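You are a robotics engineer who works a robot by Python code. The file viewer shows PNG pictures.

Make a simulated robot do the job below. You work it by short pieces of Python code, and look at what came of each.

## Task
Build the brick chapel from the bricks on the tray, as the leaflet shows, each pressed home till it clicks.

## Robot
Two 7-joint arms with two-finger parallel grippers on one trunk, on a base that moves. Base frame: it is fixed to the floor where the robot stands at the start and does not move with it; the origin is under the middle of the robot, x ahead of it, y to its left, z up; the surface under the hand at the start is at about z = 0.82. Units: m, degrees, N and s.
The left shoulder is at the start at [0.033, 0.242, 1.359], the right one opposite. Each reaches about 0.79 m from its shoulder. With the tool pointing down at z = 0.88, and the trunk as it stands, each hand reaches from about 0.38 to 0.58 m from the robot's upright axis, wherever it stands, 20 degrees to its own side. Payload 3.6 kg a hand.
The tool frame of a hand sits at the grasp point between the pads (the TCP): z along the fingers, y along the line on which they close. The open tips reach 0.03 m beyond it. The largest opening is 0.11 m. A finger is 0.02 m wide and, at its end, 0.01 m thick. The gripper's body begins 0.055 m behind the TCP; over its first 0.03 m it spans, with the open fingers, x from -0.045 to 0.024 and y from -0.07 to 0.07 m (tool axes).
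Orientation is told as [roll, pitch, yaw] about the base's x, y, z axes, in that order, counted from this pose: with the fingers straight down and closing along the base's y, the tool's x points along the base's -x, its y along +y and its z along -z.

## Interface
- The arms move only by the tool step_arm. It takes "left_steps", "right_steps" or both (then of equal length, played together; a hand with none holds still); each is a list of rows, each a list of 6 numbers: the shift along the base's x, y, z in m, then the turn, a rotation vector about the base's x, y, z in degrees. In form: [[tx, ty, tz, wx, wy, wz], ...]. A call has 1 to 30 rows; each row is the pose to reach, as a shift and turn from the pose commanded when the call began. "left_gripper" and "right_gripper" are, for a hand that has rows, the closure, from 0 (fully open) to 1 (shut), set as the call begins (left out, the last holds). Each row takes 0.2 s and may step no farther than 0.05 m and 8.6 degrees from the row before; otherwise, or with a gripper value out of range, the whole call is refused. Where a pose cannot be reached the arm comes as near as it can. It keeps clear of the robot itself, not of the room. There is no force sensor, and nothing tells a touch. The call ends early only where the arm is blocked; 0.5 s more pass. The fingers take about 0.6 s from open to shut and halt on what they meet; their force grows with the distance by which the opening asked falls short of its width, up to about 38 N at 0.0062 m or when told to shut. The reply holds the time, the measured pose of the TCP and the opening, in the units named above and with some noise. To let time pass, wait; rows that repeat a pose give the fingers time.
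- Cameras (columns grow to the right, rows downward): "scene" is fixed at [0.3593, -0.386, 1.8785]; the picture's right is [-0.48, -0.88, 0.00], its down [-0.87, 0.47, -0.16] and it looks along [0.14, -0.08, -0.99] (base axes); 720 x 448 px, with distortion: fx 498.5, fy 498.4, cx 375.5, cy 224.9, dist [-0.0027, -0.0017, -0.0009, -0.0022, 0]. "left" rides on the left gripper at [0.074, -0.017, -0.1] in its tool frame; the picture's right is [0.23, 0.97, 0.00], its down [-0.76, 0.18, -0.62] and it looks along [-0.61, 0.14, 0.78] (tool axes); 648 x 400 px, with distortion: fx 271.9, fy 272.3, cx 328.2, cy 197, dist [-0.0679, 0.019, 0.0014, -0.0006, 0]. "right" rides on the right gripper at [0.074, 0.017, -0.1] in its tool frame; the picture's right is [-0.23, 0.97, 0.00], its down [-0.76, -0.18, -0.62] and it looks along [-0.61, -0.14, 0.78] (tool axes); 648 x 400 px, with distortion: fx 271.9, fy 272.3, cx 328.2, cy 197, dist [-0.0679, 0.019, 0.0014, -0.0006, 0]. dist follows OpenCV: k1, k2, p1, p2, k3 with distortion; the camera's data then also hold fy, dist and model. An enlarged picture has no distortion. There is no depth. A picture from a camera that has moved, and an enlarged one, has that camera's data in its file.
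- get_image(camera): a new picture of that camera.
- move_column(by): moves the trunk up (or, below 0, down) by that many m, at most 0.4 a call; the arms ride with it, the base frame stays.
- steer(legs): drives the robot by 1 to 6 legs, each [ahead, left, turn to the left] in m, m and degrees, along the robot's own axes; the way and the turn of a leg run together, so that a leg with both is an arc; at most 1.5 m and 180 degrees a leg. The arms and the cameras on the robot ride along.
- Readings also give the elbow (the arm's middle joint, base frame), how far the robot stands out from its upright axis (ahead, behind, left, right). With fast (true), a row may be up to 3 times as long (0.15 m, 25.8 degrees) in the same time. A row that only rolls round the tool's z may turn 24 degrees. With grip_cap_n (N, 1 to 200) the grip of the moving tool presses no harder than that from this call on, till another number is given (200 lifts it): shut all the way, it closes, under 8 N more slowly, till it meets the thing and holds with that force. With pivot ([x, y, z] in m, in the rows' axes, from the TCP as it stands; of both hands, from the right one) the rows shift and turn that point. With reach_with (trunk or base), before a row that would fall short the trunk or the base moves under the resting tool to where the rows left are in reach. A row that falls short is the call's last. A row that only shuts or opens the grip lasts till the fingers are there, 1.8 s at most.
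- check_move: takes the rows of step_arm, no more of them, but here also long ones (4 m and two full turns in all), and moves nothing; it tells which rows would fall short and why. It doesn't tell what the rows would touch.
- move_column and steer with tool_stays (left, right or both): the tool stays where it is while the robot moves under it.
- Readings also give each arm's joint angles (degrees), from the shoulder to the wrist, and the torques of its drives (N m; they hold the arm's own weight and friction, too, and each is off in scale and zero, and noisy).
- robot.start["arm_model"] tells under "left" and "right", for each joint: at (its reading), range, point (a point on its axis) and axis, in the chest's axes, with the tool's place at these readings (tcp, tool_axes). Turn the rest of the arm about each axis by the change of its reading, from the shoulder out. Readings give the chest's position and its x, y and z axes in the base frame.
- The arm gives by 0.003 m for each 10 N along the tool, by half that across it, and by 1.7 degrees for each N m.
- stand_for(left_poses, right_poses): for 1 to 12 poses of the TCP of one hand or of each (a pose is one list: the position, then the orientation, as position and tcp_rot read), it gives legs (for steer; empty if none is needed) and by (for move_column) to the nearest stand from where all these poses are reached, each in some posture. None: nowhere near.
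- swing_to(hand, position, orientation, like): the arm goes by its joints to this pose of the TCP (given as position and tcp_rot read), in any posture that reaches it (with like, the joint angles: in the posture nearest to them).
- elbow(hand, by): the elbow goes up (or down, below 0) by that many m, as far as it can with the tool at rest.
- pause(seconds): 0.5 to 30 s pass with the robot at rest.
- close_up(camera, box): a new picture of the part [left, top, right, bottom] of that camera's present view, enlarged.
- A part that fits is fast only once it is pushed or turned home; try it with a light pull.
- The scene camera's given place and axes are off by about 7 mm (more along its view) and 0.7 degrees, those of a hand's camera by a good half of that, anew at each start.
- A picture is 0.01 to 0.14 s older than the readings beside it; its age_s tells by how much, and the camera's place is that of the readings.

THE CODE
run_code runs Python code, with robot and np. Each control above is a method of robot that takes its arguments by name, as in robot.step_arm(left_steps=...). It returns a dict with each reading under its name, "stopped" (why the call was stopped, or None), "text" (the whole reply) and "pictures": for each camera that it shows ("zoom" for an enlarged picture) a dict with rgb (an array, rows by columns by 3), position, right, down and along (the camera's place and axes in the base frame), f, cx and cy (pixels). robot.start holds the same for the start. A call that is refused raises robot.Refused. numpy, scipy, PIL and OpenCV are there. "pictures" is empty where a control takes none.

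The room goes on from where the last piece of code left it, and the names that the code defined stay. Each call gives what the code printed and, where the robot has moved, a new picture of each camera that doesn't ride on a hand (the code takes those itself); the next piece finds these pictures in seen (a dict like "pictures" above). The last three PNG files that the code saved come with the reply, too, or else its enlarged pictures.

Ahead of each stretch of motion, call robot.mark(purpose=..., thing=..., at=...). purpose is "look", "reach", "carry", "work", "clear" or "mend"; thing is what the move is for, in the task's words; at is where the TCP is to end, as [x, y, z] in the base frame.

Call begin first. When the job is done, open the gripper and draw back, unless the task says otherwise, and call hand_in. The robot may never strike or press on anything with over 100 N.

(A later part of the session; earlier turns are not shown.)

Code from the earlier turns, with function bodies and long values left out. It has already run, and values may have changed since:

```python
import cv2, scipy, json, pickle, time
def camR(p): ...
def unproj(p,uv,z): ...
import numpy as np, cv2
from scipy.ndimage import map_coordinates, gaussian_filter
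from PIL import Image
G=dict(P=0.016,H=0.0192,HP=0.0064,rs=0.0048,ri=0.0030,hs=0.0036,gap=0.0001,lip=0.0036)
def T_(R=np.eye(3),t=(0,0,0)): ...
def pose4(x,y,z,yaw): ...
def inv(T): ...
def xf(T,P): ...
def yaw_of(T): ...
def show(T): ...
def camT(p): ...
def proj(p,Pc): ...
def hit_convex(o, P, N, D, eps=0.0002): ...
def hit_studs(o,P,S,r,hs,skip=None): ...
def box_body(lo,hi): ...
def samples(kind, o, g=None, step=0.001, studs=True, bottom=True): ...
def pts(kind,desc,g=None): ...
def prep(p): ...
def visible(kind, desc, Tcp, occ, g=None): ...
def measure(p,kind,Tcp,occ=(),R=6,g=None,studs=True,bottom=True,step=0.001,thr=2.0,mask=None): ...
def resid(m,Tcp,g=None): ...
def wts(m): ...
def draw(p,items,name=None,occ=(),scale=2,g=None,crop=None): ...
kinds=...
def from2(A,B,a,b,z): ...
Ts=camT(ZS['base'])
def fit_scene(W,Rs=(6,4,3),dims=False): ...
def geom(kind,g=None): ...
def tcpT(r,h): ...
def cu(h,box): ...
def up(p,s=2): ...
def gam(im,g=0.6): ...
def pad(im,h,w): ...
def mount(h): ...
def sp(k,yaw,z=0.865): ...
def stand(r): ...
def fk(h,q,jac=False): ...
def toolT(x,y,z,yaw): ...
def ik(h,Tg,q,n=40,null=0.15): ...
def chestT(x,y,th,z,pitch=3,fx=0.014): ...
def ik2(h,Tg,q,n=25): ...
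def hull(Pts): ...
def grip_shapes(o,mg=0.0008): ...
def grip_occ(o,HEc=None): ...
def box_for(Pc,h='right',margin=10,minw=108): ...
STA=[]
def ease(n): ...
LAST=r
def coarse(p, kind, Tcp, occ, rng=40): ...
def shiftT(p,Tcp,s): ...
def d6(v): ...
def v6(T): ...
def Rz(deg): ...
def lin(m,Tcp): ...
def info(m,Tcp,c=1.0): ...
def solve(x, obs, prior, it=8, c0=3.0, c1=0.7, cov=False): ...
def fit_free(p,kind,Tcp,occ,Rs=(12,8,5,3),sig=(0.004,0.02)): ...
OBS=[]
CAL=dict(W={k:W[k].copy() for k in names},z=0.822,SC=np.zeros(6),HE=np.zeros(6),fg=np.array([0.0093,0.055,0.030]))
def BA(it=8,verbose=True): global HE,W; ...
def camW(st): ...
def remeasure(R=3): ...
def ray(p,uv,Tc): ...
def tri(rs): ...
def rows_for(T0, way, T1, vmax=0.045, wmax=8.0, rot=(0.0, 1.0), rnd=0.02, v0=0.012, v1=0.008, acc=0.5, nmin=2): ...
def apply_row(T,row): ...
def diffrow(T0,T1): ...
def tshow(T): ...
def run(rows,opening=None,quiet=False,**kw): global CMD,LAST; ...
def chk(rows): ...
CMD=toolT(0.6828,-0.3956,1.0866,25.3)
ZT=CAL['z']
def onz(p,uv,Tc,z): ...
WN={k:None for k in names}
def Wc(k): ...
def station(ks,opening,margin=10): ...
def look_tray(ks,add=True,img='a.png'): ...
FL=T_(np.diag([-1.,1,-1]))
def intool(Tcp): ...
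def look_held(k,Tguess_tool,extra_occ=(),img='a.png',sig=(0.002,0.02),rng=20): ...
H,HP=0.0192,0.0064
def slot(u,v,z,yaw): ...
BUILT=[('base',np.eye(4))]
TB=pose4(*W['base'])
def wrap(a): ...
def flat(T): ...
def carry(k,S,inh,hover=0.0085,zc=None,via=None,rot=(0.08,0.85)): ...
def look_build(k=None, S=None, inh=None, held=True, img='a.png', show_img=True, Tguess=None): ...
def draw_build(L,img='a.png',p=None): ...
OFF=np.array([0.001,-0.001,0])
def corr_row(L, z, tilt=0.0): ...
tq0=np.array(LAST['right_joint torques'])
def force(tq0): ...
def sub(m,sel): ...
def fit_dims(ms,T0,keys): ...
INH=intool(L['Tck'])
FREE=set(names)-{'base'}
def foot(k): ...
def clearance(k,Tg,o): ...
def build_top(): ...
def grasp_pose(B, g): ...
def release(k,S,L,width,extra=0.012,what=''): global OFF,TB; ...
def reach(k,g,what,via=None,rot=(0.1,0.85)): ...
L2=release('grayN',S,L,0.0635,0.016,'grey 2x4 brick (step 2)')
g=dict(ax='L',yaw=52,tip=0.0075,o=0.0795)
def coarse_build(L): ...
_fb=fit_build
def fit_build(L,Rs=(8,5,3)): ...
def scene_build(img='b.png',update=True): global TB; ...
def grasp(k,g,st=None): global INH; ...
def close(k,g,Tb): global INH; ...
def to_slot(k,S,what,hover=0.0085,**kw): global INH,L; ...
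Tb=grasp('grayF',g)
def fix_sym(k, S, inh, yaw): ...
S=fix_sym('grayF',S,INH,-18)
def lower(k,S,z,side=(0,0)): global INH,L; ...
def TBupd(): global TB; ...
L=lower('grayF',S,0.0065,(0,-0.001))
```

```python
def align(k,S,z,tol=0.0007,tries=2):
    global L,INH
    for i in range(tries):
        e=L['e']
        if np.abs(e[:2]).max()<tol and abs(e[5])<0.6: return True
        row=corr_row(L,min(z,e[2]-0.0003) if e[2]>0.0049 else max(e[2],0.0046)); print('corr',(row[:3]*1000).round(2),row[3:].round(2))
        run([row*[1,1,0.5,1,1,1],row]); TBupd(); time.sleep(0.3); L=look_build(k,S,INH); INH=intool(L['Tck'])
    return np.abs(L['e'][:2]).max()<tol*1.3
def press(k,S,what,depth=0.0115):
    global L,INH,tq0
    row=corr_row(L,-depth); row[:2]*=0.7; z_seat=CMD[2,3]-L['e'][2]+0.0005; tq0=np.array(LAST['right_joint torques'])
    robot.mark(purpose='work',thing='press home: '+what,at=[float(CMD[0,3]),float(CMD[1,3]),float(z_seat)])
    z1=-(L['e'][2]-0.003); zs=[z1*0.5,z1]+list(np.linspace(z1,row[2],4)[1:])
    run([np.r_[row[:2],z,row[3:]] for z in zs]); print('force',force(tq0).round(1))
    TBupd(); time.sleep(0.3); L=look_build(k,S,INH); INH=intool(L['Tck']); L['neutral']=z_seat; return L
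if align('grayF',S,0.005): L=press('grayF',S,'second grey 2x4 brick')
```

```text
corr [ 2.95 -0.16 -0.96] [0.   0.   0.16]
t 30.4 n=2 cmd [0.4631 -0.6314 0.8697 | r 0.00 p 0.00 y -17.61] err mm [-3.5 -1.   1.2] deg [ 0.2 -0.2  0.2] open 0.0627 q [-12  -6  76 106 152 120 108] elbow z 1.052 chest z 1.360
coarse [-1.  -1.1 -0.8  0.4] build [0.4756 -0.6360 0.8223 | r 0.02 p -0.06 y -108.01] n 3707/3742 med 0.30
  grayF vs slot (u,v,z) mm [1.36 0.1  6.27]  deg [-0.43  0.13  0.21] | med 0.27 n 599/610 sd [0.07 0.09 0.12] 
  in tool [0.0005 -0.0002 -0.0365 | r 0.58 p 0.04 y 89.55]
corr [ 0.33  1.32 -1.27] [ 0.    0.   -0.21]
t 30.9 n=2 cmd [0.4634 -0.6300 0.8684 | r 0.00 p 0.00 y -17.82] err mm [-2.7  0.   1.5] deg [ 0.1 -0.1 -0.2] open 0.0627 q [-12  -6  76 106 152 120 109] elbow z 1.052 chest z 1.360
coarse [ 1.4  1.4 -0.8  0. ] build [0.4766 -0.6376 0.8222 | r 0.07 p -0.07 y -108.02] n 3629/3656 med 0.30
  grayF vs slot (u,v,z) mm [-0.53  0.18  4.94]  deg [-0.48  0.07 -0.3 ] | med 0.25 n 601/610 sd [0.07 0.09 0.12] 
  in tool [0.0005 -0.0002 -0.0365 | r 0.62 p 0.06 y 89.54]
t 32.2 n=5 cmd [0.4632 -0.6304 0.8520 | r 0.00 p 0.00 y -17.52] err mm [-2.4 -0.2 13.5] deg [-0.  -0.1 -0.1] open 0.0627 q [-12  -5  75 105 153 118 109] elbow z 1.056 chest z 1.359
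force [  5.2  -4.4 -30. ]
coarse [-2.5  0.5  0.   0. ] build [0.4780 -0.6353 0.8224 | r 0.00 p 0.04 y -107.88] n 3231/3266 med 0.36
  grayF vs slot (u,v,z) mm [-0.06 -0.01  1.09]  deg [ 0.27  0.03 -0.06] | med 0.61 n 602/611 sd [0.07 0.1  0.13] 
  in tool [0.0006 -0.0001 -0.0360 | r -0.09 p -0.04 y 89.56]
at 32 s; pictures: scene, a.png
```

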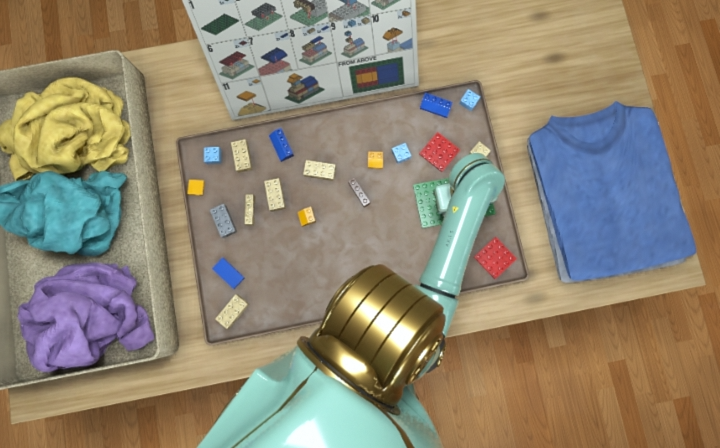

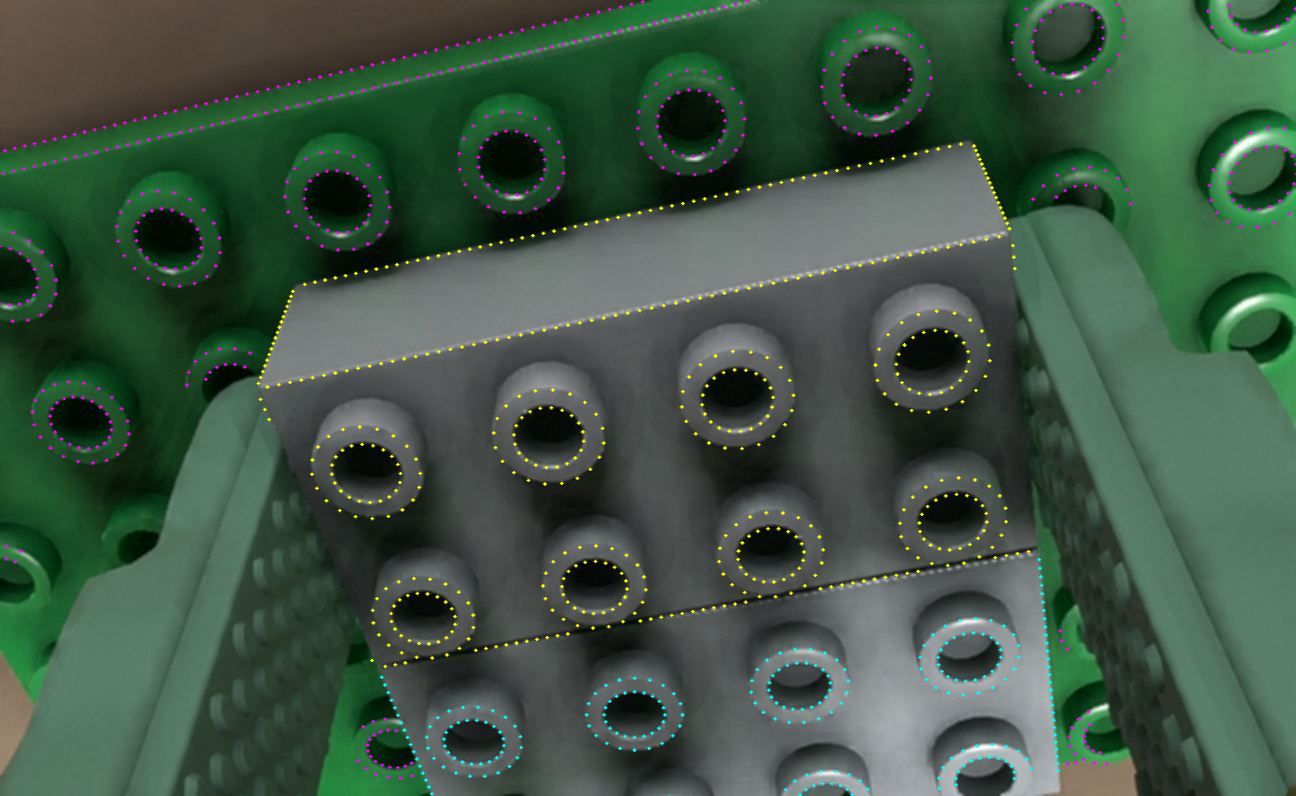

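```python
def visible(kind,desc,Tcp,occ,g=None):
    g=g or G; P_,Tn=pts(kind,desc,g); m=geom(kind,g); o=inv(Tcp)[:3,3]
    skip=np.where(desc[:,0]>0,desc[:,1],-1).astype(int)
    vis=~hit_studs(o,P_,m['S'],g['rs']+0.0005,g['hs']+0.0004,skip)
    Pc=xf(Tcp,P_)
    for k,T in occ:
        Ti=inv(T); oo=Ti[:3,3]; PP=xf(Ti,Pc)
        if isinstance(k,str):
            mm=geom(k,g); vis&=~hit_convex(oo,PP,mm['N'],mm['D'],eps=-1.1e-3)
            vis&=~hit_studs(oo,PP,mm['S'],g['rs']+0.0005,g['hs']+0.0004)
        else: vis&=~hit_convex(oo,PP,k[0],k[1],eps=0)
    return vis&(Pc[:,2]>0.02)
fit_build(L); draw_build(L); INH=intool(L['Tck'])
print(BUILT[1][1][2,3]-HP)
```

```text
coarse [-0. -0.  0.  0.] build [0.4780 -0.6353 0.8224 | r 0.01 p 0.04 y -107.88] n 3199/3235 med 0.31
  grayF vs slot (u,v,z) mm [-0.04 -0.14  0.44]  deg [-0.7   0.05 -0.07] | med 0.27 n 460/468 sd [0.07 0.11 0.13] 
  in tool [0.0005 -0.0002 -0.0366 | r 0.87 p -0.05 y 89.56]
0.0004999999999999996
at 32 s; pictures: a.png
```

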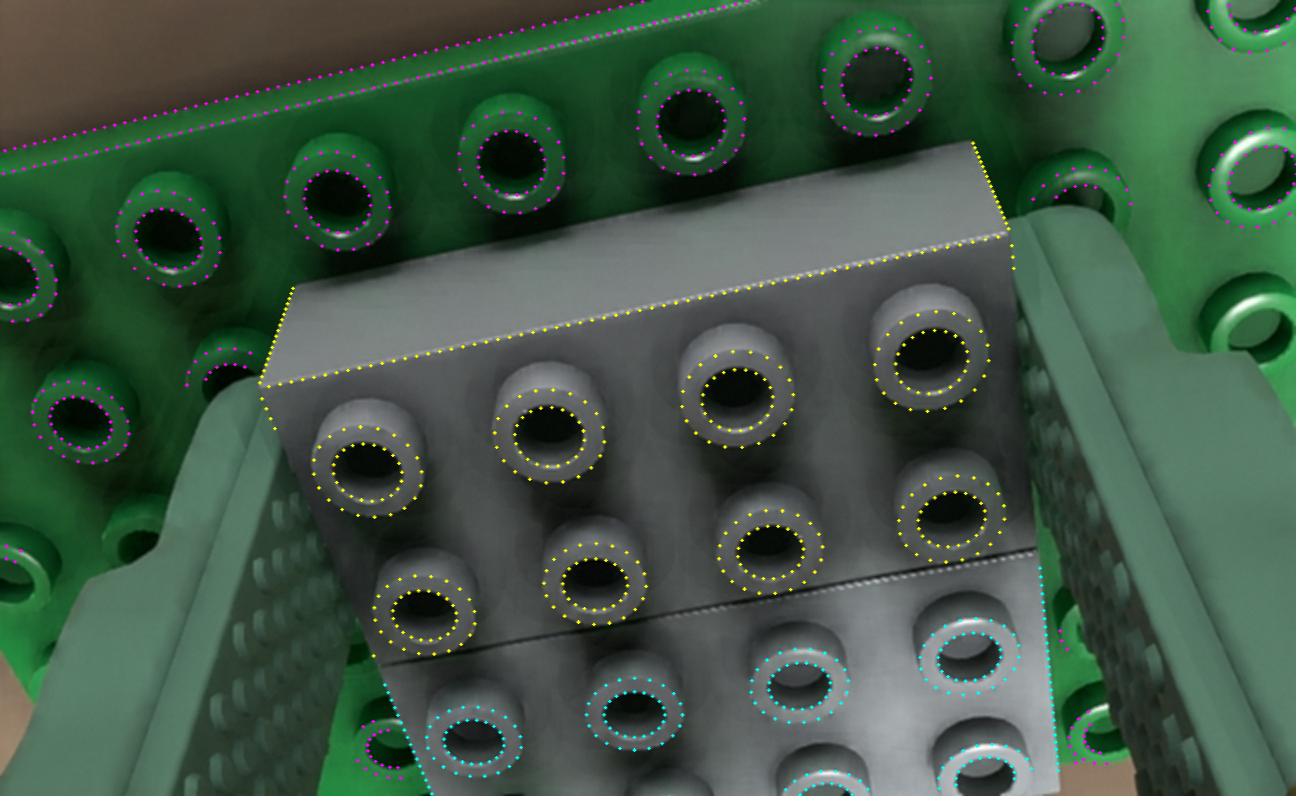

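```python
def release(k,S,L,width,extra=0.014,what=''):
    global TB
    robot.mark(purpose='clear',thing=what,at=[float(v) for v in tcpT(LAST,'right')[:3,3]])
    up_=L['neutral']-CMD[2,3]-0.0005
    run([[0,0,up_,0,0,0]],quiet=True); run([[0]*6],opening=width+extra); time.sleep(0.3)
    Tt=tcpT(LAST,'right'); TB=Tt@intool(L['Tcb']); TB=pose4(TB[0,3],TB[1,3],ZT,yaw_of(TB))
    L2=look_build(k,S,held=False,Tguess=L['rel'],img='c.png'); TB=L2['Tc']@L2['Tcb']; TB=pose4(TB[0,3],TB[1,3],ZT,yaw_of(TB))
    Sx=S.copy(); Sx[2,3]=0.5*(L2['rel'][2,3]+L['rel'][2,3]); BUILT.append((k,Sx)); FREE.discard(k); return L2
def to_slot(k,S,what,hover=0.0075,side=(0,0),**kw):
    global L,INH
    S2=S.copy(); S2[:2,3]+=side
    rows,Tg=carry(k,S2,INH,hover,**kw)
    robot.mark(purpose='carry',thing=what,at=[float(v) for v in Tg[:3,3]-[0,0,hover]])
    run(rows); time.sleep(0.5)
    L=look_build(k,S,INH); INH=intool(L['Tck']); return L
L2=release('grayF',S,L,0.0635,0.016,'second grey 2x4 brick (step 2)')
g=dict(ax='L',yaw=86,tip=0.008,o=0.0795)
st=reach('grayL',g,'third grey 2x4 brick (step 2)')
_=scene_build()
```

```text
t 33.4 n=1 cmd [0.4632 -0.6304 0.8635 | r 0.00 p 0.00 y -17.52] err mm [-0.9 -2.1  2.3] deg [0.  0.1 0.1] open 0.0794 q [-12  -6  75 105 152 118 109] elbow z 1.054 chest z 1.359
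coarse [-1.5 -0.4  0.8  0. ] build [0.4781 -0.6360 0.8236 | r -0.01 p 0.03 y -107.69] n 3566/3613 med 0.31
  grayF vs slot (u,v,z) mm [-0.05 -0.15  0.73]  deg [-0.5   0.01 -0.08] | med 0.30 n 540/544 sd [0.05 0.1  0.1 ] 
  in tool [0.0004 0.0003 -0.0364 | r 0.62 p -0.04 y 89.53]
clearance {'otile': 24.3, 'btile': 30.6, 'arch': 30.8}
t 38.0 n=19 cmd [0.6704 -0.1844 0.8830 | r 0.00 p 0.00 y 85.97] err mm [-3.4  0.9 -0.5] deg [ 0.1  0.1 -0.1] open 0.0797 q [ 15   1  -8  86 141 122  86] elbow z 1.059 chest z 1.359
grayL shift [6 5] med 0.22 found 0.99 [0.6688 -0.1823 0.8227 | r -0.13 p 0.04 y 176.01] vs [  0.6694  -0.1834   0.8227 175.9731]
scene: plate [0.4775 -0.6356 0.8227 | r 0.00 p 0.00 y -107.78] med [np.float64(0.49), np.float64(0.32), np.float64(0.33)]
at 38 s; pictures: scene, c.png, a.png, b.png
```

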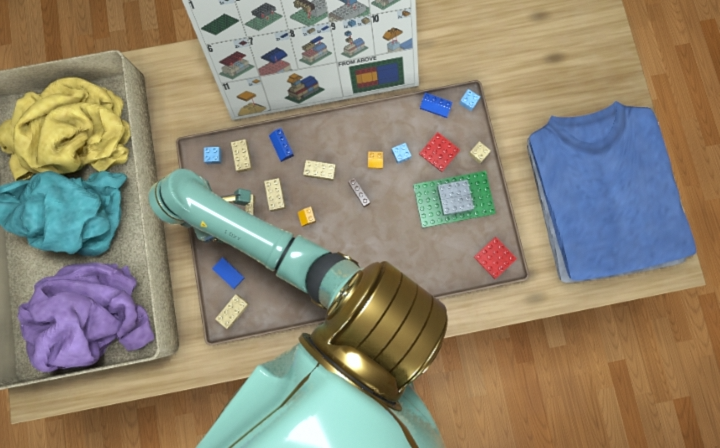

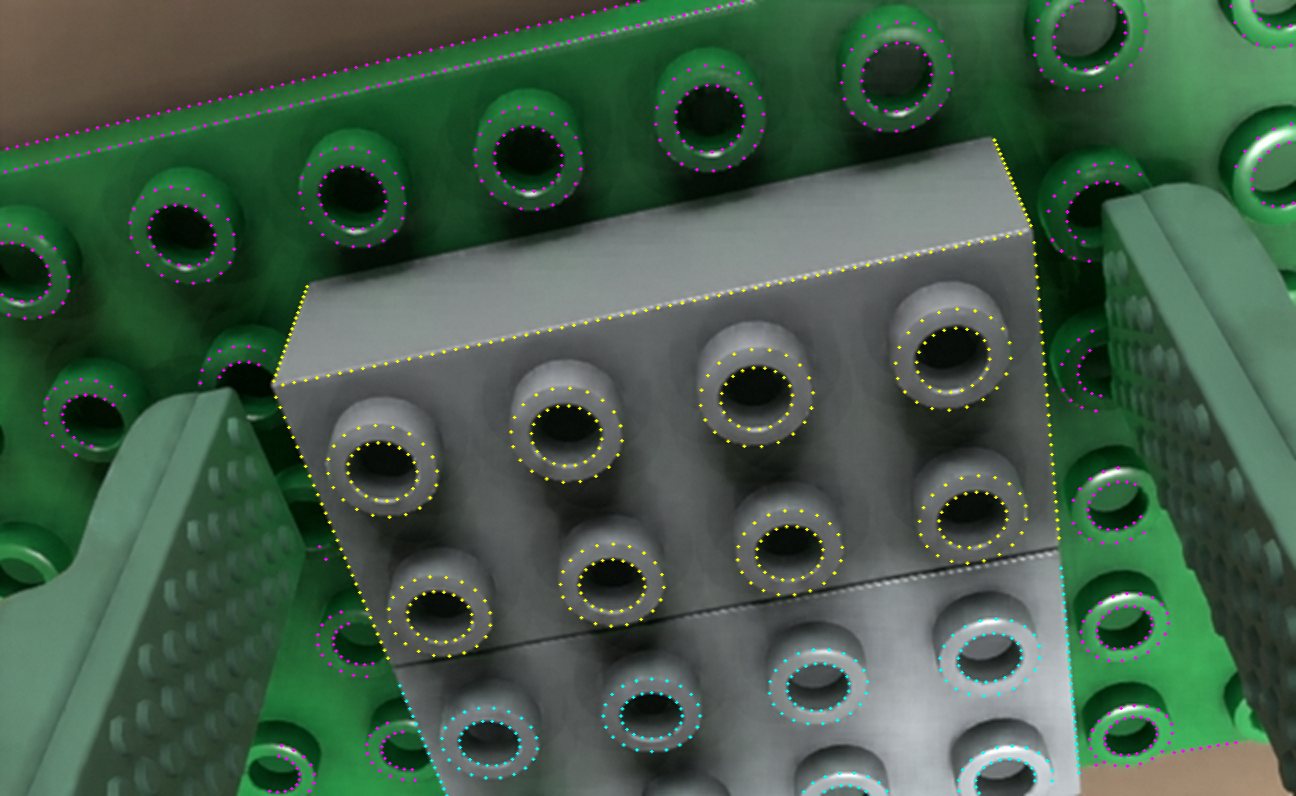

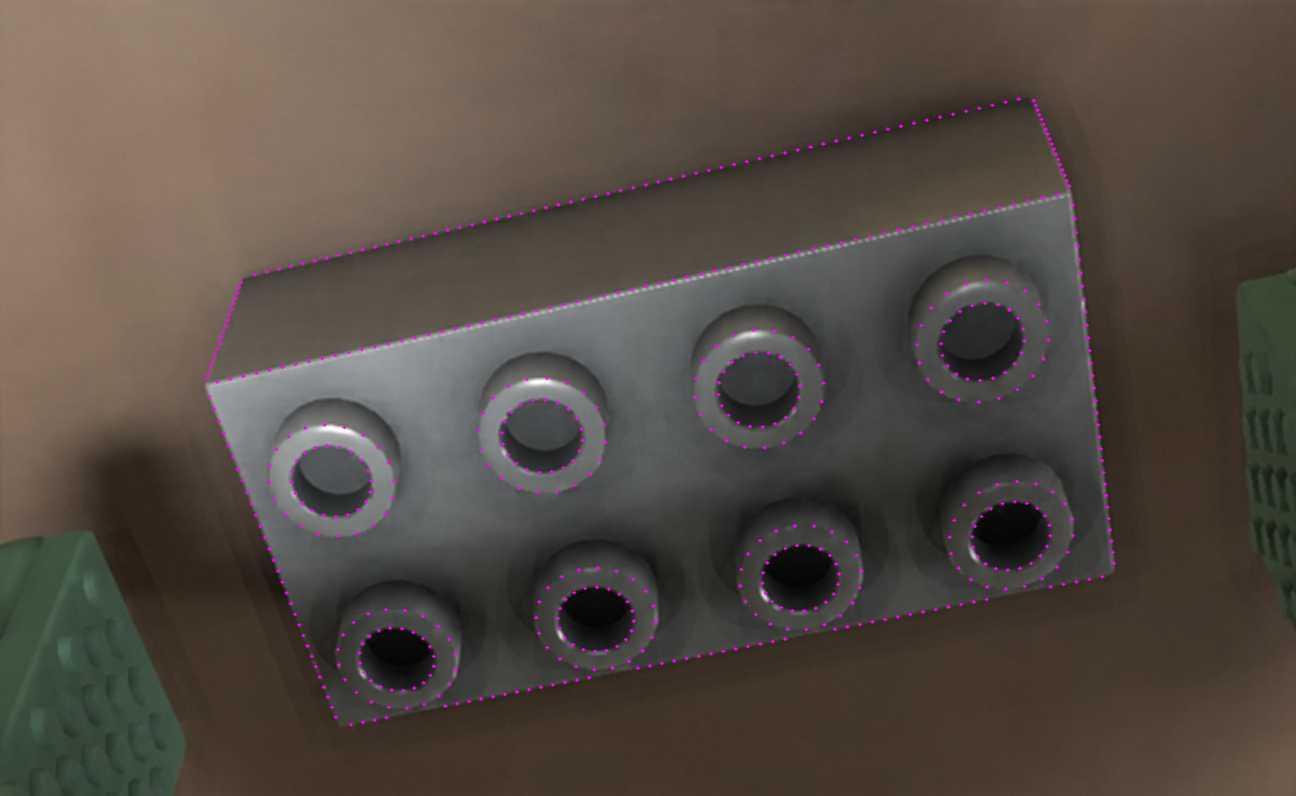

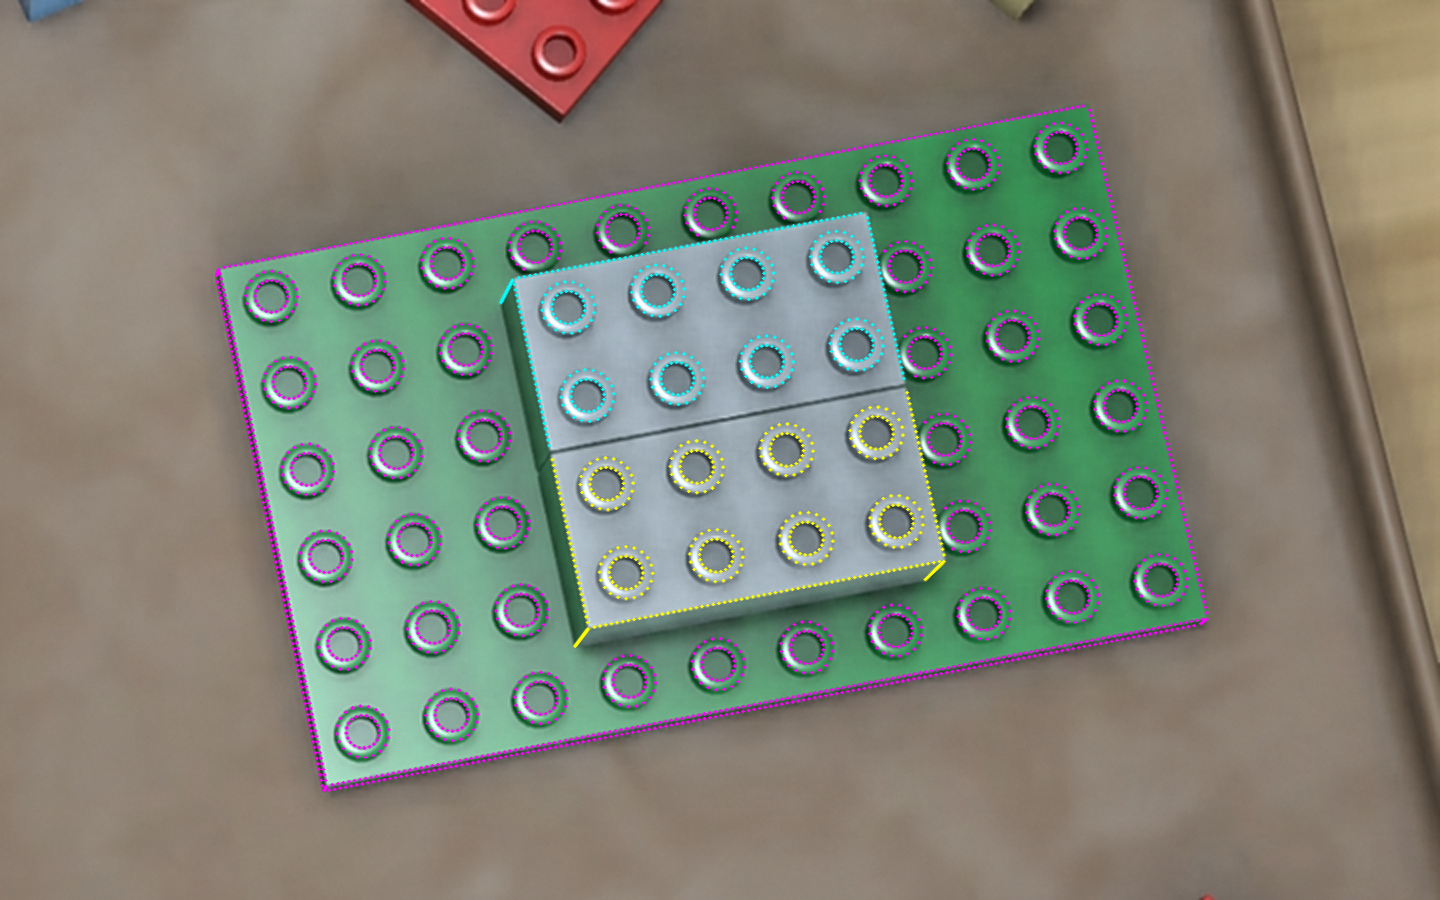

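```python
def surf(kind):
    m=geom(kind); out=[]
    for (i,j) in m['E']: out+=[m['V'][i]+(m['V'][j]-m['V'][i])*t for t in np.linspace(0,1,9)]
    return np.array(out)
def sdist(kind,Pl):
    m=geom(kind); d=(Pl@m['N'].T-m['D']).max(1)
    for s in m['S']: d=np.minimum(d,np.maximum(np.linalg.norm(Pl[:,:2]-s[:2],axis=1)-0.0047,np.maximum(Pl[:,2]-s[2]-0.0041,s[2]-Pl[:,2])))
    return d
def sweep(rows,o,k=None,inh=None,skip=()):
    # least distance of fingers and held part to the build and the loose parts, along the smoothed path
    R_=np.vstack([np.zeros(6),rows,rows[-1:],rows[-1:]]); t=np.arange(0,len(R_)-1,0.1); Q=np.c_[[np.interp(t,np.arange(len(R_)),R_[:,i]) for i in range(6)]].T
    for i in range(1,len(Q)): Q[i]=Q[i-1]+(Q[i]-Q[i-1])*0.18
    Pt=[(x,s*y,z) for s in (-1,1) for x in (-0.01,0,0.01) for y,z in ((o/2,0.03),(o/2+0.01,0.03),(o/2,0.02),(o/2+0.018,0.012))]; Pt=np.array(Pt)
    if k: Pt=np.vstack([Pt,xf(inh,surf(kinds[k]))])
    Pw=np.vstack([xf(apply_row(CMD,q),Pt)-OFF for q in Q[::2]]); best=(1,None,0)
    for n,T in [(n,TB@T) for n,T in BUILT]+[(n,pose4(*Wc(n))) for n in FREE if n!=k]:
        if n in skip: continue
        Pl=xf(inv(T),Pw); near=np.where((np.abs(Pl)<[0.1,0.07,0.04]).all(1))[0]
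        if len(near)==0: continue
        d=sdist(kinds[n],Pl[near]); i=d.argmin()
        if d[i]<best[0]: best=(d[i],n,near[i]//len(Pt)/5)
    return round(best[0]*1000,1),best[1],best[2],len(rows)
def carry(k,S,inh,hover=0.0085,zc=None,via=None,rot=(0.08,0.8)):
    Tg=flat(TB@S@inv(inh)); Tg[:3,3]+=OFF+[0,0,hover]; below=inh[2,3]
    z0=max(ZT+0.0235+0.022+below,CMD[2,3]+0.03); z1=max(build_top()+0.028+below,Tg[2,3]+0.025) if zc is None else zc
    way=[np.r_[CMD[:2,3],max(z0,z1-0.03)]]+(via or [])+[np.r_[Tg[:2,3],max(z1,z0)]]
    rows=rows_for(CMD,way,Tg,rot=rot,rnd=0.022,v1=0.006)
    sw=sweep(rows,LAST['right_opening'],k,inh); print('sweep',sw)
    if sw[0]<1.5 or not chk(rows): raise RuntimeError('path')
    return rows,Tg
def reach(k,g,what,via=None,rot=(0.1,0.85),lift=0.022):
    Tg=grasp_pose(pose4(*Wc(k)),g); Tg[:3,3]+=[0.0015,0,0]; print('clearance',clearance(k,Tg,g['o']))
    at=[float(v) for v in Tg[:3,3]]; m=geom(kinds[k]); Tg[2,3]=ZT+m['h']+(0.0041 if len(m['S']) else 0)+0.007+0.030
    z0=max(build_top()+lift+0.030,ZT+0.0235+0.02+0.03,CMD[2,3]+0.03); z1=ZT+0.0235+0.025+0.03
    way=[np.r_[CMD[:2,3],z0]]+(via or [])+[np.r_[Tg[:2,3],max(z1,z0-0.03)]]
    rows=rows_for(CMD,way,Tg,rot=rot,rnd=0.022); sw=[sweep(rows,o) for o in (g['o'],LAST['right_opening'])]; print('sweep',sw)
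    if sw[1][0]<0.3 or not chk(rows): raise RuntimeError('path')
    robot.mark(purpose='reach',thing=what,at=at)
    run(rows,opening=g['o']); time.sleep(0.3)
    return look_tray([k],add=True,img=None)
_draw=draw
def draw(p,items,name=None,occ=(),scale=2,g=None,crop=None):
    im=_draw(p,items,None,occ,scale,g,crop)
    if name: Image.fromarray(cv2.resize(im,None,fx=0.55,fy=0.55,interpolation=cv2.INTER_AREA)).save('v.png')
    return im
OFF=np.array([0.0018,-0.0005,0])
Tb=grasp('grayL',g); close('grayL',g,Tb)
S=fix_sym('grayL',slot(7.5,2.5,HP,90),INH,72)
L=to_slot('grayL',S,'third grey 2x4 brick (step 2)',hover=0.008,side=(0.003,0))
```

```text
grayL shift [6 5] med 0.21 found 0.99 [0.6688 -0.1823 0.8227 | r -0.14 p 0.04 y 176.01] vs [  0.6694  -0.1834   0.8227 175.9731]
go [  0.4   2.3 -22.8] [0.   0.   0.04]
t 38.9 n=2 cmd [0.6708 -0.1820 0.8603 | r 0.00 p 0.00 y 86.02] err mm [-2.1  0.4  1.9] deg [ 0.   0.2 -0.1] open 0.0797 q [ 15  -1  -6  82 142 116  87] elbow z 1.061 chest z 1.359
grayL shift [11  1] med 0.21 found 0.98 [0.6678 -0.1832 0.8237 | r -0.22 p -0.05 y 176.02] vs [  0.6694  -0.1834   0.8227 175.9731]
before closing [-0.0003 0.0002 -0.0396 | r -0.15 p 0.02 y 90.06] tips above bottom 9.6
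trim [0.3 0.2 1.6]
t 39.3 n=1 cmd [0.6706 -0.1824 0.8587 | r 0.00 p 0.00 y 86.08] err mm [-1.9  0.3  2.3] deg [ 0.   0.1 -0.1] open 0.0797 q [ 15  -2  -6  81 142 115  87] elbow z 1.062 chest z 1.359
t 40.4 n=1 cmd [0.6706 -0.1824 0.8587 | r 0.00 p 0.00 y 86.08] err mm [-1.6 -0.2  2.2] deg [ 0.   0.1 -0.1] open 0.0625 q [ 15  -2  -6  81 142 115  87] elbow z 1.062 chest z 1.359
held grayL shift [0 1] med 0.24 found 0.98 [-0.0002 -0.0000 -0.0372 | r -0.27 p -0.02 y 89.82]
tips above bottom 7.2
sweep (np.float64(2.6), 'grayN', np.float64(16.0), 17)
t 44.3 n=17 cmd [0.4639 -0.6842 0.8743 | r 0.00 p 0.00 y 72.40] err mm [-2.  -1.8  1. ] deg [-0.1  0.1  0. ] open 0.0626 q [ -6   2  86  98 146 122   6] elbow z 1.052 chest z 1.359
coarse [-0.4 -0.  -0.8  0. ] build [0.4777 -0.6354 0.8220 | r 0.22 p -0.03 y -107.80] n 1657/1683 med 0.32
  grayL vs slot (u,v,z) mm [ 5.94  1.25 10.2 ]  deg [-0.15 -0.17  0.04] | med 0.34 n 600/616 sd [0.07 0.08 0.12] 
  in tool [-0.0003 -0.0001 -0.0371 | r 0.07 p 0.15 y 89.86]
at 44 s; pictures: scene, a.png, v.png
```

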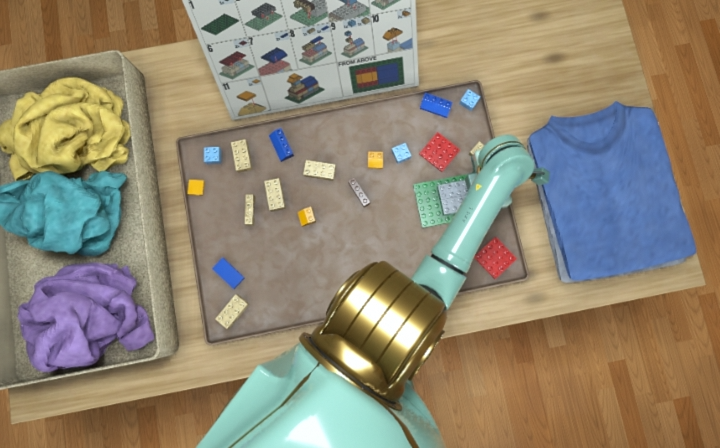

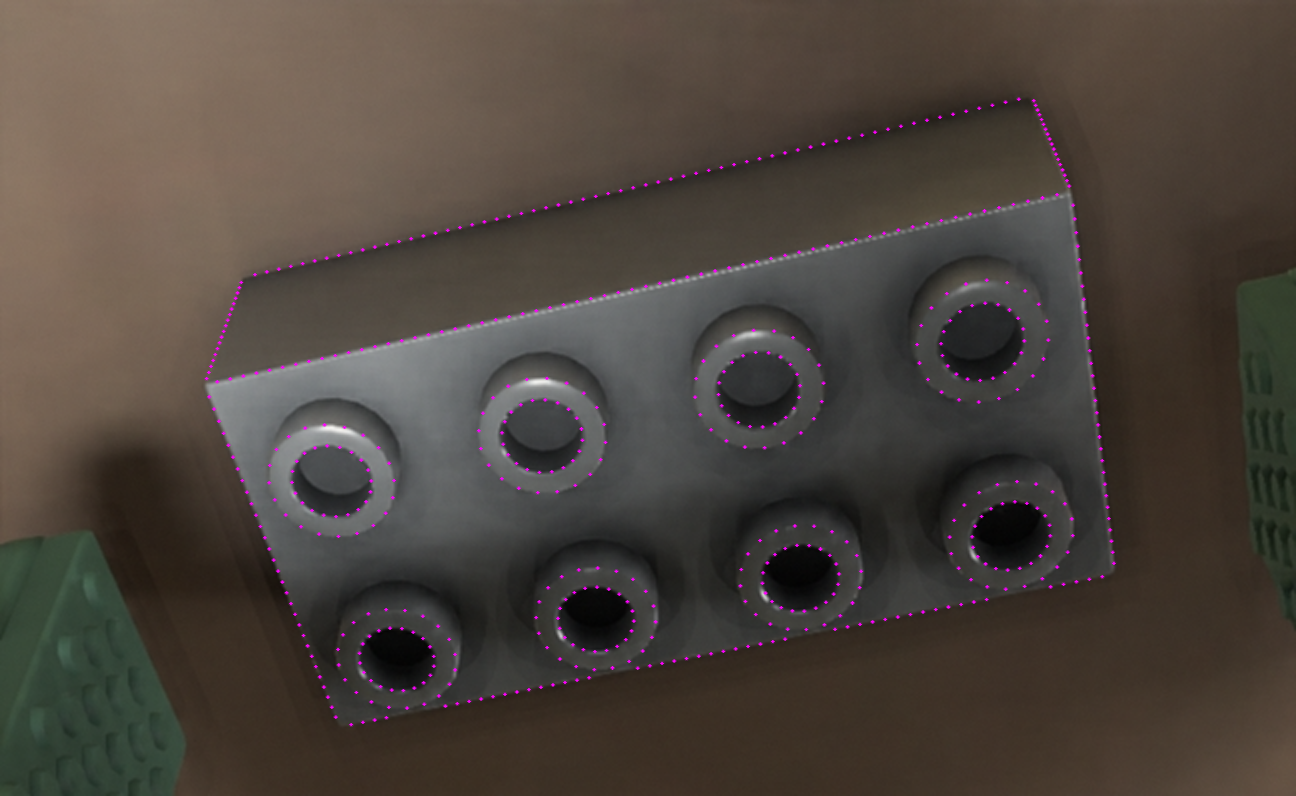

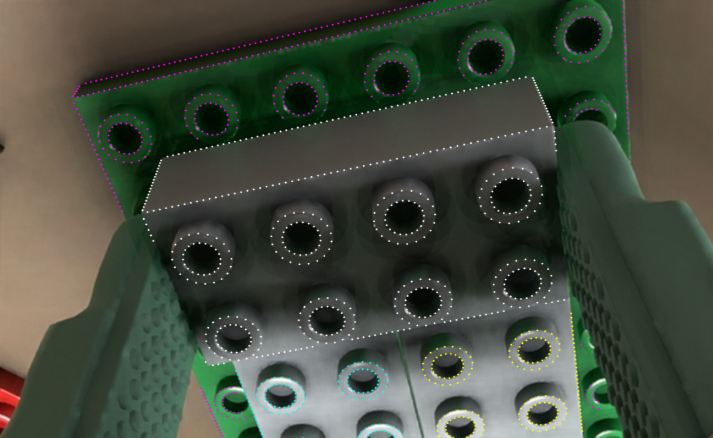

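```python
_rows_for=rows_for
def rows_for(T0,way,T1,**kw):
    kw['v1']=0.001; kw['acc']=0.95; kw.setdefault('v0',0.008); return _rows_for(T0,way,T1,**kw)
def look_tray(ks,add=True,img=None):
    st=station(ks,LAST['right_opening']); occ=grip_occ(st['o']); st['T']={}; st['ok']={}
    if add: STA.append(st)
    for k in ks:
        p=st['pics'][k]; Tcp=inv(camW(st))@pose4(*Wc(k)); s,q=coarse(p,kinds[k],Tcp,occ,24)
        T,m,md=fit_free(p,kinds[k],shiftT(p,Tcp,s),occ,Rs=(8,5,3),sig=(0.002,0.005))
        fr=len(m['uv'])/m['ntot']; dv=np.linalg.norm((T-Tcp)[:3,3]); Tw=camW(st)@T
        print(k,'med %.2f found %.2f'%(md,fr),'off expected mm',((Tw[:3,3]-Wc(k)[:3])*1000).round(1),'yaw %.2f'%wrap(yaw_of(Tw)-Wc(k)[3])); st['T'][k]=T; st['ok'][k]=fr>0.6 and md<0.8
        if add and WN[k] is None and st['ok'][k] and dv<0.003: OBS.append(dict(s=len(STA)-1,k=k,m=m,T=T))
        if img or not st['ok'][k]: draw(p,[(kinds[k],T)],'v.png',occ=occ)
    return st
def align(k,S,z,tol=0.0008,tries=2):
    global L,INH
    for i in range(tries):
        e=L['e']
        if np.abs(e[:2]).max()<tol and abs(e[5])<0.6 and e[2]<0.0085: return True
        row=corr_row(L,min(z,e[2]-0.0003) if e[2]>0.0052 else max(e[2],0.0049)); print('corr',(row[:3]*1000).round(2),row[3:].round(2))
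        rows=[row*[0.7,0.7,0.4,0.7,0.7,0.7],row*[1,1,0.85,1,1,1],row] if np.linalg.norm(row[:3])>0.003 else [row*[1,1,0.6,1,1,1],row]
        run(rows); L=look_build(k,S,INH); INH=intool(L['Tck'])
    return np.abs(L['e'][:2]).max()<tol*1.3
def press(k,S,what,depth=0.0115):
    global L,INH,tq0
    row=corr_row(L,-depth); row[:2]*=0.7; z_seat=CMD[2,3]-L['e'][2]+0.0005; tq0=np.array(LAST['right_joint torques'])
    robot.mark(purpose='work',thing='press home: '+what,at=[float(CMD[0,3]),float(CMD[1,3]),float(z_seat)])
    z1=-(L['e'][2]-0.003); zs=[z1*0.5,z1]+list(np.linspace(z1,row[2],4)[1:])
    run([np.r_[row[:2],z,row[3:]] for z in zs]); print('force',force(tq0).round(1))
    TBupd(); L=look_build(k,S,INH); INH=intool(L['Tck']); L['neutral']=z_seat; return L
if align('grayL',S,0.0058): L=press('grayL',S,'third grey 2x4 brick')
```

```text
corr [ 0.62  6.04 -4.4 ] [ 0.    0.   -0.04]
t 45.3 n=3 cmd [0.4645 -0.6782 0.8699 | r 0.00 p 0.00 y 72.36] err mm [-1.5 -0.8  1.2] deg [-0.1  0.1  0. ] open 0.0626 q [ -5   0  86  98 146 121   7] elbow z 1.050 chest z 1.359
coarse [-1.5 -0.   0.   0. ] build [0.4783 -0.6339 0.8224 | r 0.28 p 0.03 y -107.83] n 1609/1624 med 0.31
  grayL vs slot (u,v,z) mm [-0.18  0.13  4.84]  deg [-0.19  0.26 -0.08] | med 0.27 n 608/617 sd [0.07 0.08 0.11] 
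  in tool [-0.0003 -0.0001 -0.0371 | r -0.30 p 0.14 y 89.71]
t 46.6 n=5 cmd [0.4643 -0.6783 0.8535 | r 0.00 p 0.00 y 72.44] err mm [-1.8  0.4 12.6] deg [-0.2  0.2 -0. ] open 0.0626 q [ -5   1  86  97 146 120   7] elbow z 1.051 chest z 1.360
force [ -0.6  -6.6 -33.7]
coarse [-1.3 -2.  -1.6  0.4] build [0.4770 -0.6321 0.8212 | r 0.23 p 0.01 y -107.72] n 1519/1533 med 0.33
  grayL vs slot (u,v,z) mm [ 0.26 -0.11  0.63]  deg [-0.3   0.08 -0.11] | med 0.35 n 467/471 sd [0.07 0.11 0.14] 
  in tool [-0.0003 -0.0001 -0.0371 | r -0.29 p 0.06 y 89.72]
at 47 s; pictures: scene, v.png
```

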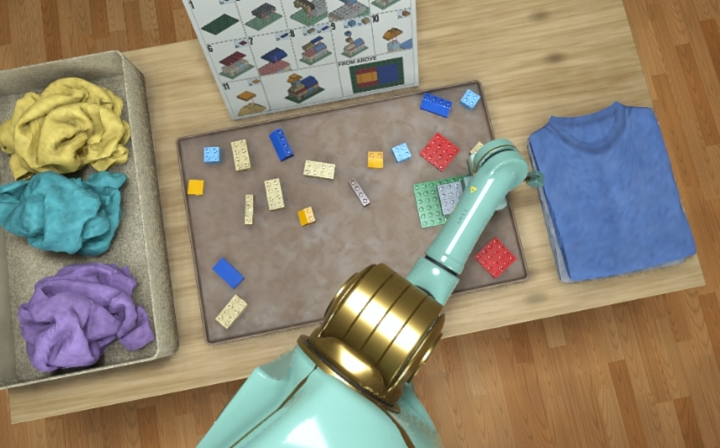

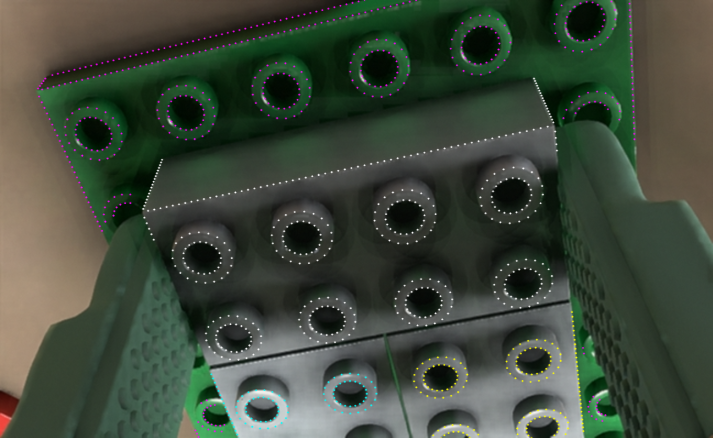

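```python
def with_off(k,g,offt):
    # offt: the part's centre along the tool's x (toward the camera)
    B=pose4(*Wc(k)); g=dict(g); Tg=grasp_pose(B,g); g['off']=tuple(-offt*(B[:3,:3].T@Tg[:3,0])[:2]); return g
def grasp(k,g,st=None):
    st=st or look_tray([k],add=False); assert st['ok'][k]
    B=CMD@intool(st['T'][k]); Tg=grasp_pose(B,g); d=diffrow(CMD,Tg); print('go',(d[:3]*1000).round(1),d[3:].round(2)); assert np.linalg.norm(d[:2])<0.008
    rows=rows_for(CMD,[],Tg); f=np.minimum(1,rows[:,2]/rows[-1,2]*1.8)[:,None]; rows[:,[0,1,3,4,5]]=f*rows[-1,[0,1,3,4,5]]
    run(rows,quiet=True); s2=look_tray([k],add=False,img=None); assert s2['ok'][k]
    Tb=intool(s2['T'][k]); print('before closing',show(FL@Tb),'tips above bottom %.1f'%((Tb[2,3]-0.03)*1000))
    return Tb
L2=release('grayL',S,L,0.0635,0.016,'third grey 2x4 brick (step 2)')
g=with_off('brown',dict(ax='L',yaw=93,tip=0.008,o=0.0795,tolz=0.002,tolx=0.0012),0.0037)
st=reach('brown',g,'brown 1x4 brick (step 3)')
Tb=grasp('brown',g,st); close('brown',g,Tb)
```

```text
t 47.9 n=1 cmd [0.4643 -0.6783 0.8650 | r 0.00 p 0.00 y 72.44] err mm [-1.7  0.   0.6] deg [-0.1  0.3  0.1] open 0.0794 q [ -5   0  86  98 146 120   7] elbow z 1.049 chest z 1.359
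coarse [-0.3 -1.  -1.6  0. ] build [0.4763 -0.6323 0.8219 | r 0.20 p 0.08 y -107.66] n 1968/1999 med 0.32
  grayL vs slot (u,v,z) mm [ 0.28 -0.1   0.73]  deg [-0.36  0.13 -0.05] | med 0.34 n 537/544 sd [0.06 0.11 0.11] 
  in tool [-0.0005 -0.0000 -0.0368 | r -0.37 p 0.04 y 89.76]
clearance {'tanC': 14.4, 'osR': 39.9, 'osL': 90.2}
sweep [(np.float64(1.8), 'base', np.float64(0.0), 11), (np.float64(1.8), 'base', np.float64(0.0), 11)]
t 50.8 n=11 cmd [0.5875 -0.4598 0.8830 | r 0.00 p 0.00 y 93.69] err mm [-0.3 -1.1  1.1] deg [0.1 0.2 0.1] open 0.0794 q [ -7  -5  40 112 137 126  27] elbow z 1.045 chest z 1.359
brown med 0.38 found 0.99 off expected mm [-0.4  0.6  0.1] yaw -0.00
go [ -2.1   2.1 -24.7] [ 0.    0.   -0.06]
brown med 0.82 found 0.99 off expected mm [-1.5  1.9 -0.1] yaw -0.02
Traceback (most recent call last):
  File "code46", line 15, in <module>
    Tb=grasp('brown',g,st); close('brown',g,Tb)
  File "code46", line 9, in grasp
    run(rows,quiet=True); s2=look_tray([k],add=False,img=None); assert s2['ok'][k]
                                                                       ~~~~~~~~^^^
AssertionError
at 52 s; pictures: scene, v.png
```

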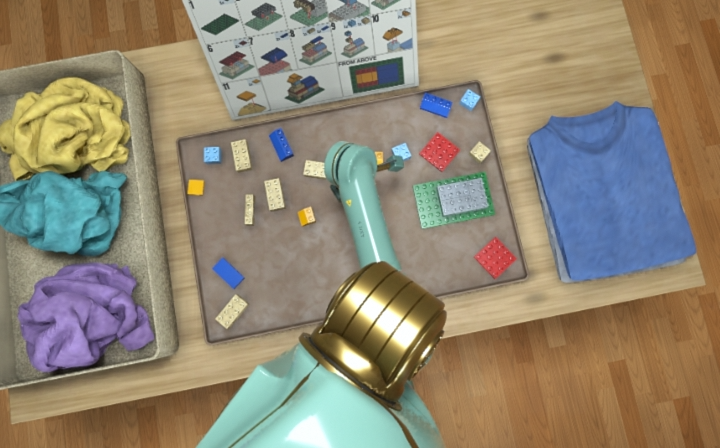

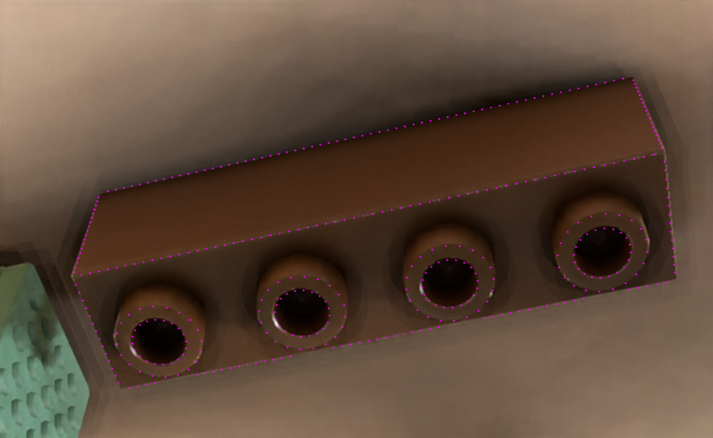

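```python
import inspect
def look_tray(ks,add=True,img=None):
    st=station(ks,LAST['right_opening']); occ=grip_occ(st['o']); st['T']={}; st['ok']={}
    if add: STA.append(st)
    for k in ks:
        p=st['pics'][k]; Tcp=inv(camW(st))@pose4(*Wc(k)); s,q=coarse(p,kinds[k],Tcp,occ,30)
        T,m,md=fit_free(p,kinds[k],shiftT(p,Tcp,s),occ,Rs=(10,6,4,3),sig=(0.002,0.005))
        fr=len(m['uv'])/m['ntot']; dv=np.linalg.norm((T-Tcp)[:3,3]); Tw=camW(st)@T
        print(k,'med %.2f found %.2f'%(md,fr),'off expected mm',((Tw[:3,3]-Wc(k)[:3])*1000).round(1),'yaw %.2f'%wrap(yaw_of(Tw)-Wc(k)[3])); st['T'][k]=T; st['ok'][k]=fr>0.65 and md<1.0
        if add and WN[k] is None and st['ok'][k] and dv<0.003: OBS.append(dict(s=len(STA)-1,k=k,m=m,T=T))
        if img or not st['ok'][k]: draw(p,[(kinds[k],T)],'v.png',occ=occ)
    return st
s2=look_tray(['brown'],add=False); Tb=intool(s2['T']['brown']); print(show(FL@Tb))
close('brown',g,Tb)
S=fix_sym('brown',slot(2,2.5,HP,90),INH,72)
OFF=np.array([0.0015,0.0005,-0.001])
L=to_slot('brown',S,'brown 1x4 brick (step 3)',hover=0.008,side=(-0.003,0))
```

```text
brown med 0.81 found 1.00 off expected mm [-1.5  1.9 -0.1] yaw -0.02
[-0.0049 0.0001 -0.0382 | r 0.73 p 0.18 y 89.84]
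trim [1.2 0.1 0.2]
t 52.6 n=1 cmd [0.5855 -0.4590 0.8582 | r 0.00 p 0.00 y 93.46] err mm [-1.1  0.2  1.7] deg [-0.   0.1  0.3] open 0.0794 q [ -9  -5  38 108 143 119  33] elbow z 1.047 chest z 1.359
t 53.7 n=1 cmd [0.5855 -0.4590 0.8582 | r 0.00 p 0.00 y 93.46] err mm [-0.8  0.2  1.4] deg [-0.1 -0.   0. ] open 0.0628 q [ -9  -5  38 108 143 119  34] elbow z 1.047 chest z 1.359
held brown shift [-1  6] med 0.56 found 0.99 [-0.0035 -0.0002 -0.0373 | r 1.73 p 0.03 y 90.03]
tips above bottom 7.3
sweep (np.float64(2.5), 'grayF', np.float64(10.8), 9)
t 55.9 n=9 cmd [0.4914 -0.5884 0.8735 | r 0.00 p 0.00 y 72.31] err mm [-0.6 -1.2  0.8] deg [-0.  -0.1 -0. ] open 0.0629 q [-16  -6  64 111 153 120  31] elbow z 1.056 chest z 1.360
coarse [ 0.1 -1.1 -0.8  0. ] build [0.4752 -0.6321 0.8222 | r 0.20 p -0.05 y -107.68] n 3822/3854 med 0.33
  brown vs slot (u,v,z) mm [-2.51  1.    9.19]  deg [-0.69 -0.76  0.61] | med 0.26 n 336/338 sd [0.08 0.12 0.13] 
  in tool [-0.0037 0.0000 -0.0367 | r 0.84 p -0.63 y 90.54]
at 56 s; pictures: scene, v.png
```

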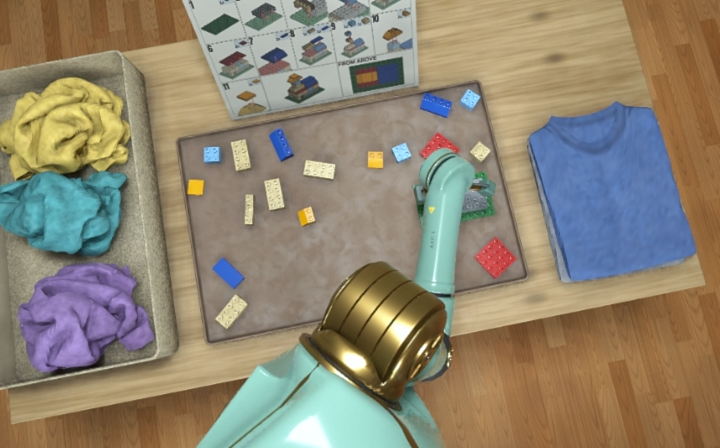

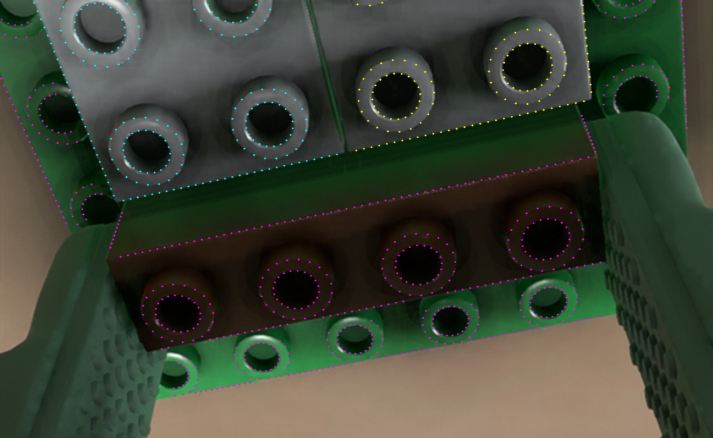

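```python
def fit_build(L,Rs=(8,5,3),tight=0.0015):
    b=coarse_build(L); k=L['k']; Tb0=L['Tcb']; Tk0=L['Tck']; x=np.zeros(12); B=L['built']
    if k and tight<0.01:
        c=np.array([0,0,geom(kinds[k])['h']]); rel=inv(Tb0)@Tk0; Rn=Tb0[:3,:3]@Rz(yaw_of(rel)); Tk0=T_(Rn,xf(Tk0,c)-Rn@c)
    sg=np.array([0.002]*3+[0.003,0.003,0.01]+[0.002]*3+[tight,tight,0.02])
    for R in Rs:
        Tcb=Tb0@d6(x[:6]); items=[(kinds[n],Tcb@T) for n,T in B]
        if k: Tck=Tk0@d6(x[6:]); items.append((kinds[k],Tck))
        obs=[]
        for p in L['pics']:
            for i,(n,T) in enumerate(B):
                m=measure(p,kinds[n],Tcb@T,L['gocc']+items[:i]+items[i+1:],R=R,bottom=(n!='base'),step=0.0012)
                if m and len(m['uv'])>8: m['name']=n; obs.append((m,lambda x,T=T:Tb0@d6(x[:6])@T,list(range(6))))
        if k:
            mk=measure(L['pk'],kinds[k],Tck,L['gocc']+items[:-1],R=R,step=0.0007); mk['name']=k
            obs.append((mk,lambda x:Tk0@d6(x[6:]),list(range(6,12))))
        x,C=solve(x,obs,lambda x:x/sg,5,R/2,0.7,True)
    L['Tcb']=Tb0@d6(x[:6]); L['obs']=obs; L['C']=C
    nb=sum(len(o[0]['uv']) for o in obs if o[0]['name']!=k); nt=sum(o[0]['ntot'] for o in obs if o[0]['name']!=k)
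    md=np.average([o[0]['med'] for o in obs],weights=[len(o[0]['uv']) for o in obs]); L['good']=md<0.6 and nb>0.8*nt
    s='build yaw %.2f n %d/%d med %.2f'%(yaw_of(L['Tc']@L['Tcb']),nb,nt,md)
    if k:
        L['Tck']=Tk0@d6(x[6:]); rel=inv(L['Tcb'])@L['Tck']; e=diffrow(L['S'],rel); L['rel']=rel; L['e']=e; L['good']&=mk['med']<0.9
        s+=' | %s vs slot mm %s deg %s med %.2f n %d/%d | in tool %s'%(k,(e[:3]*1000).round(2),e[3:].round(2),mk['med'],len(mk['uv']),mk['ntot'],(intool(L['Tck'])[:3,3]*1000).round(1))
    print(s)
fit_build(L); INH=intool(L['Tck'])
if L['good'] and align('brown',S,0.0058) and L['good']: L=press('brown',S,'brown 1x4 brick',0.0105)
```

```text
build yaw -107.68 n 3819/3851 med 0.36 | brown vs slot mm [-2.83  1.13  9.08] deg [-0.03 -0.04  0.17] med 0.53 n 343/345 | in tool [ 3.4 -0.1 36.8]
corr [-1.93 -2.36 -3.28] [ 0.    0.   -0.17]
t 56.8 n=3 cmd [0.4895 -0.5908 0.8702 | r 0.00 p 0.00 y 72.14] err mm [0.6 0.3 0.8] deg [-0.2 -0.   0.4] open 0.0629 q [-16  -6  64 110 153 119  31] elbow z 1.055 chest z 1.360
build yaw -107.82 n 3837/3875 med 0.34 | brown vs slot mm [-0.73  0.05  5.51] deg [-0.19 -0.05  0.27] med 0.23 n 317/318 | in tool [ 3.2 -0.3 37.3]
t 58.1 n=5 cmd [0.4893 -0.5913 0.8542 | r 0.00 p 0.00 y 71.87] err mm [-1.   0.1 11.8] deg [-0.2  0.1  0.1] open 0.0629 q [-17  -5  62 108 156 116  34] elbow z 1.059 chest z 1.360
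force [ -1.   -2.2 -26.2]
build yaw -107.86 n 3431/3471 med 0.37 | brown vs slot mm [-0.12  0.06  0.2 ] deg [-0.2   0.    0.02] med 0.39 n 223/225 | in tool [ 3.4 -0.2 36.8]
at 58 s; pictures: scene, v.png
```

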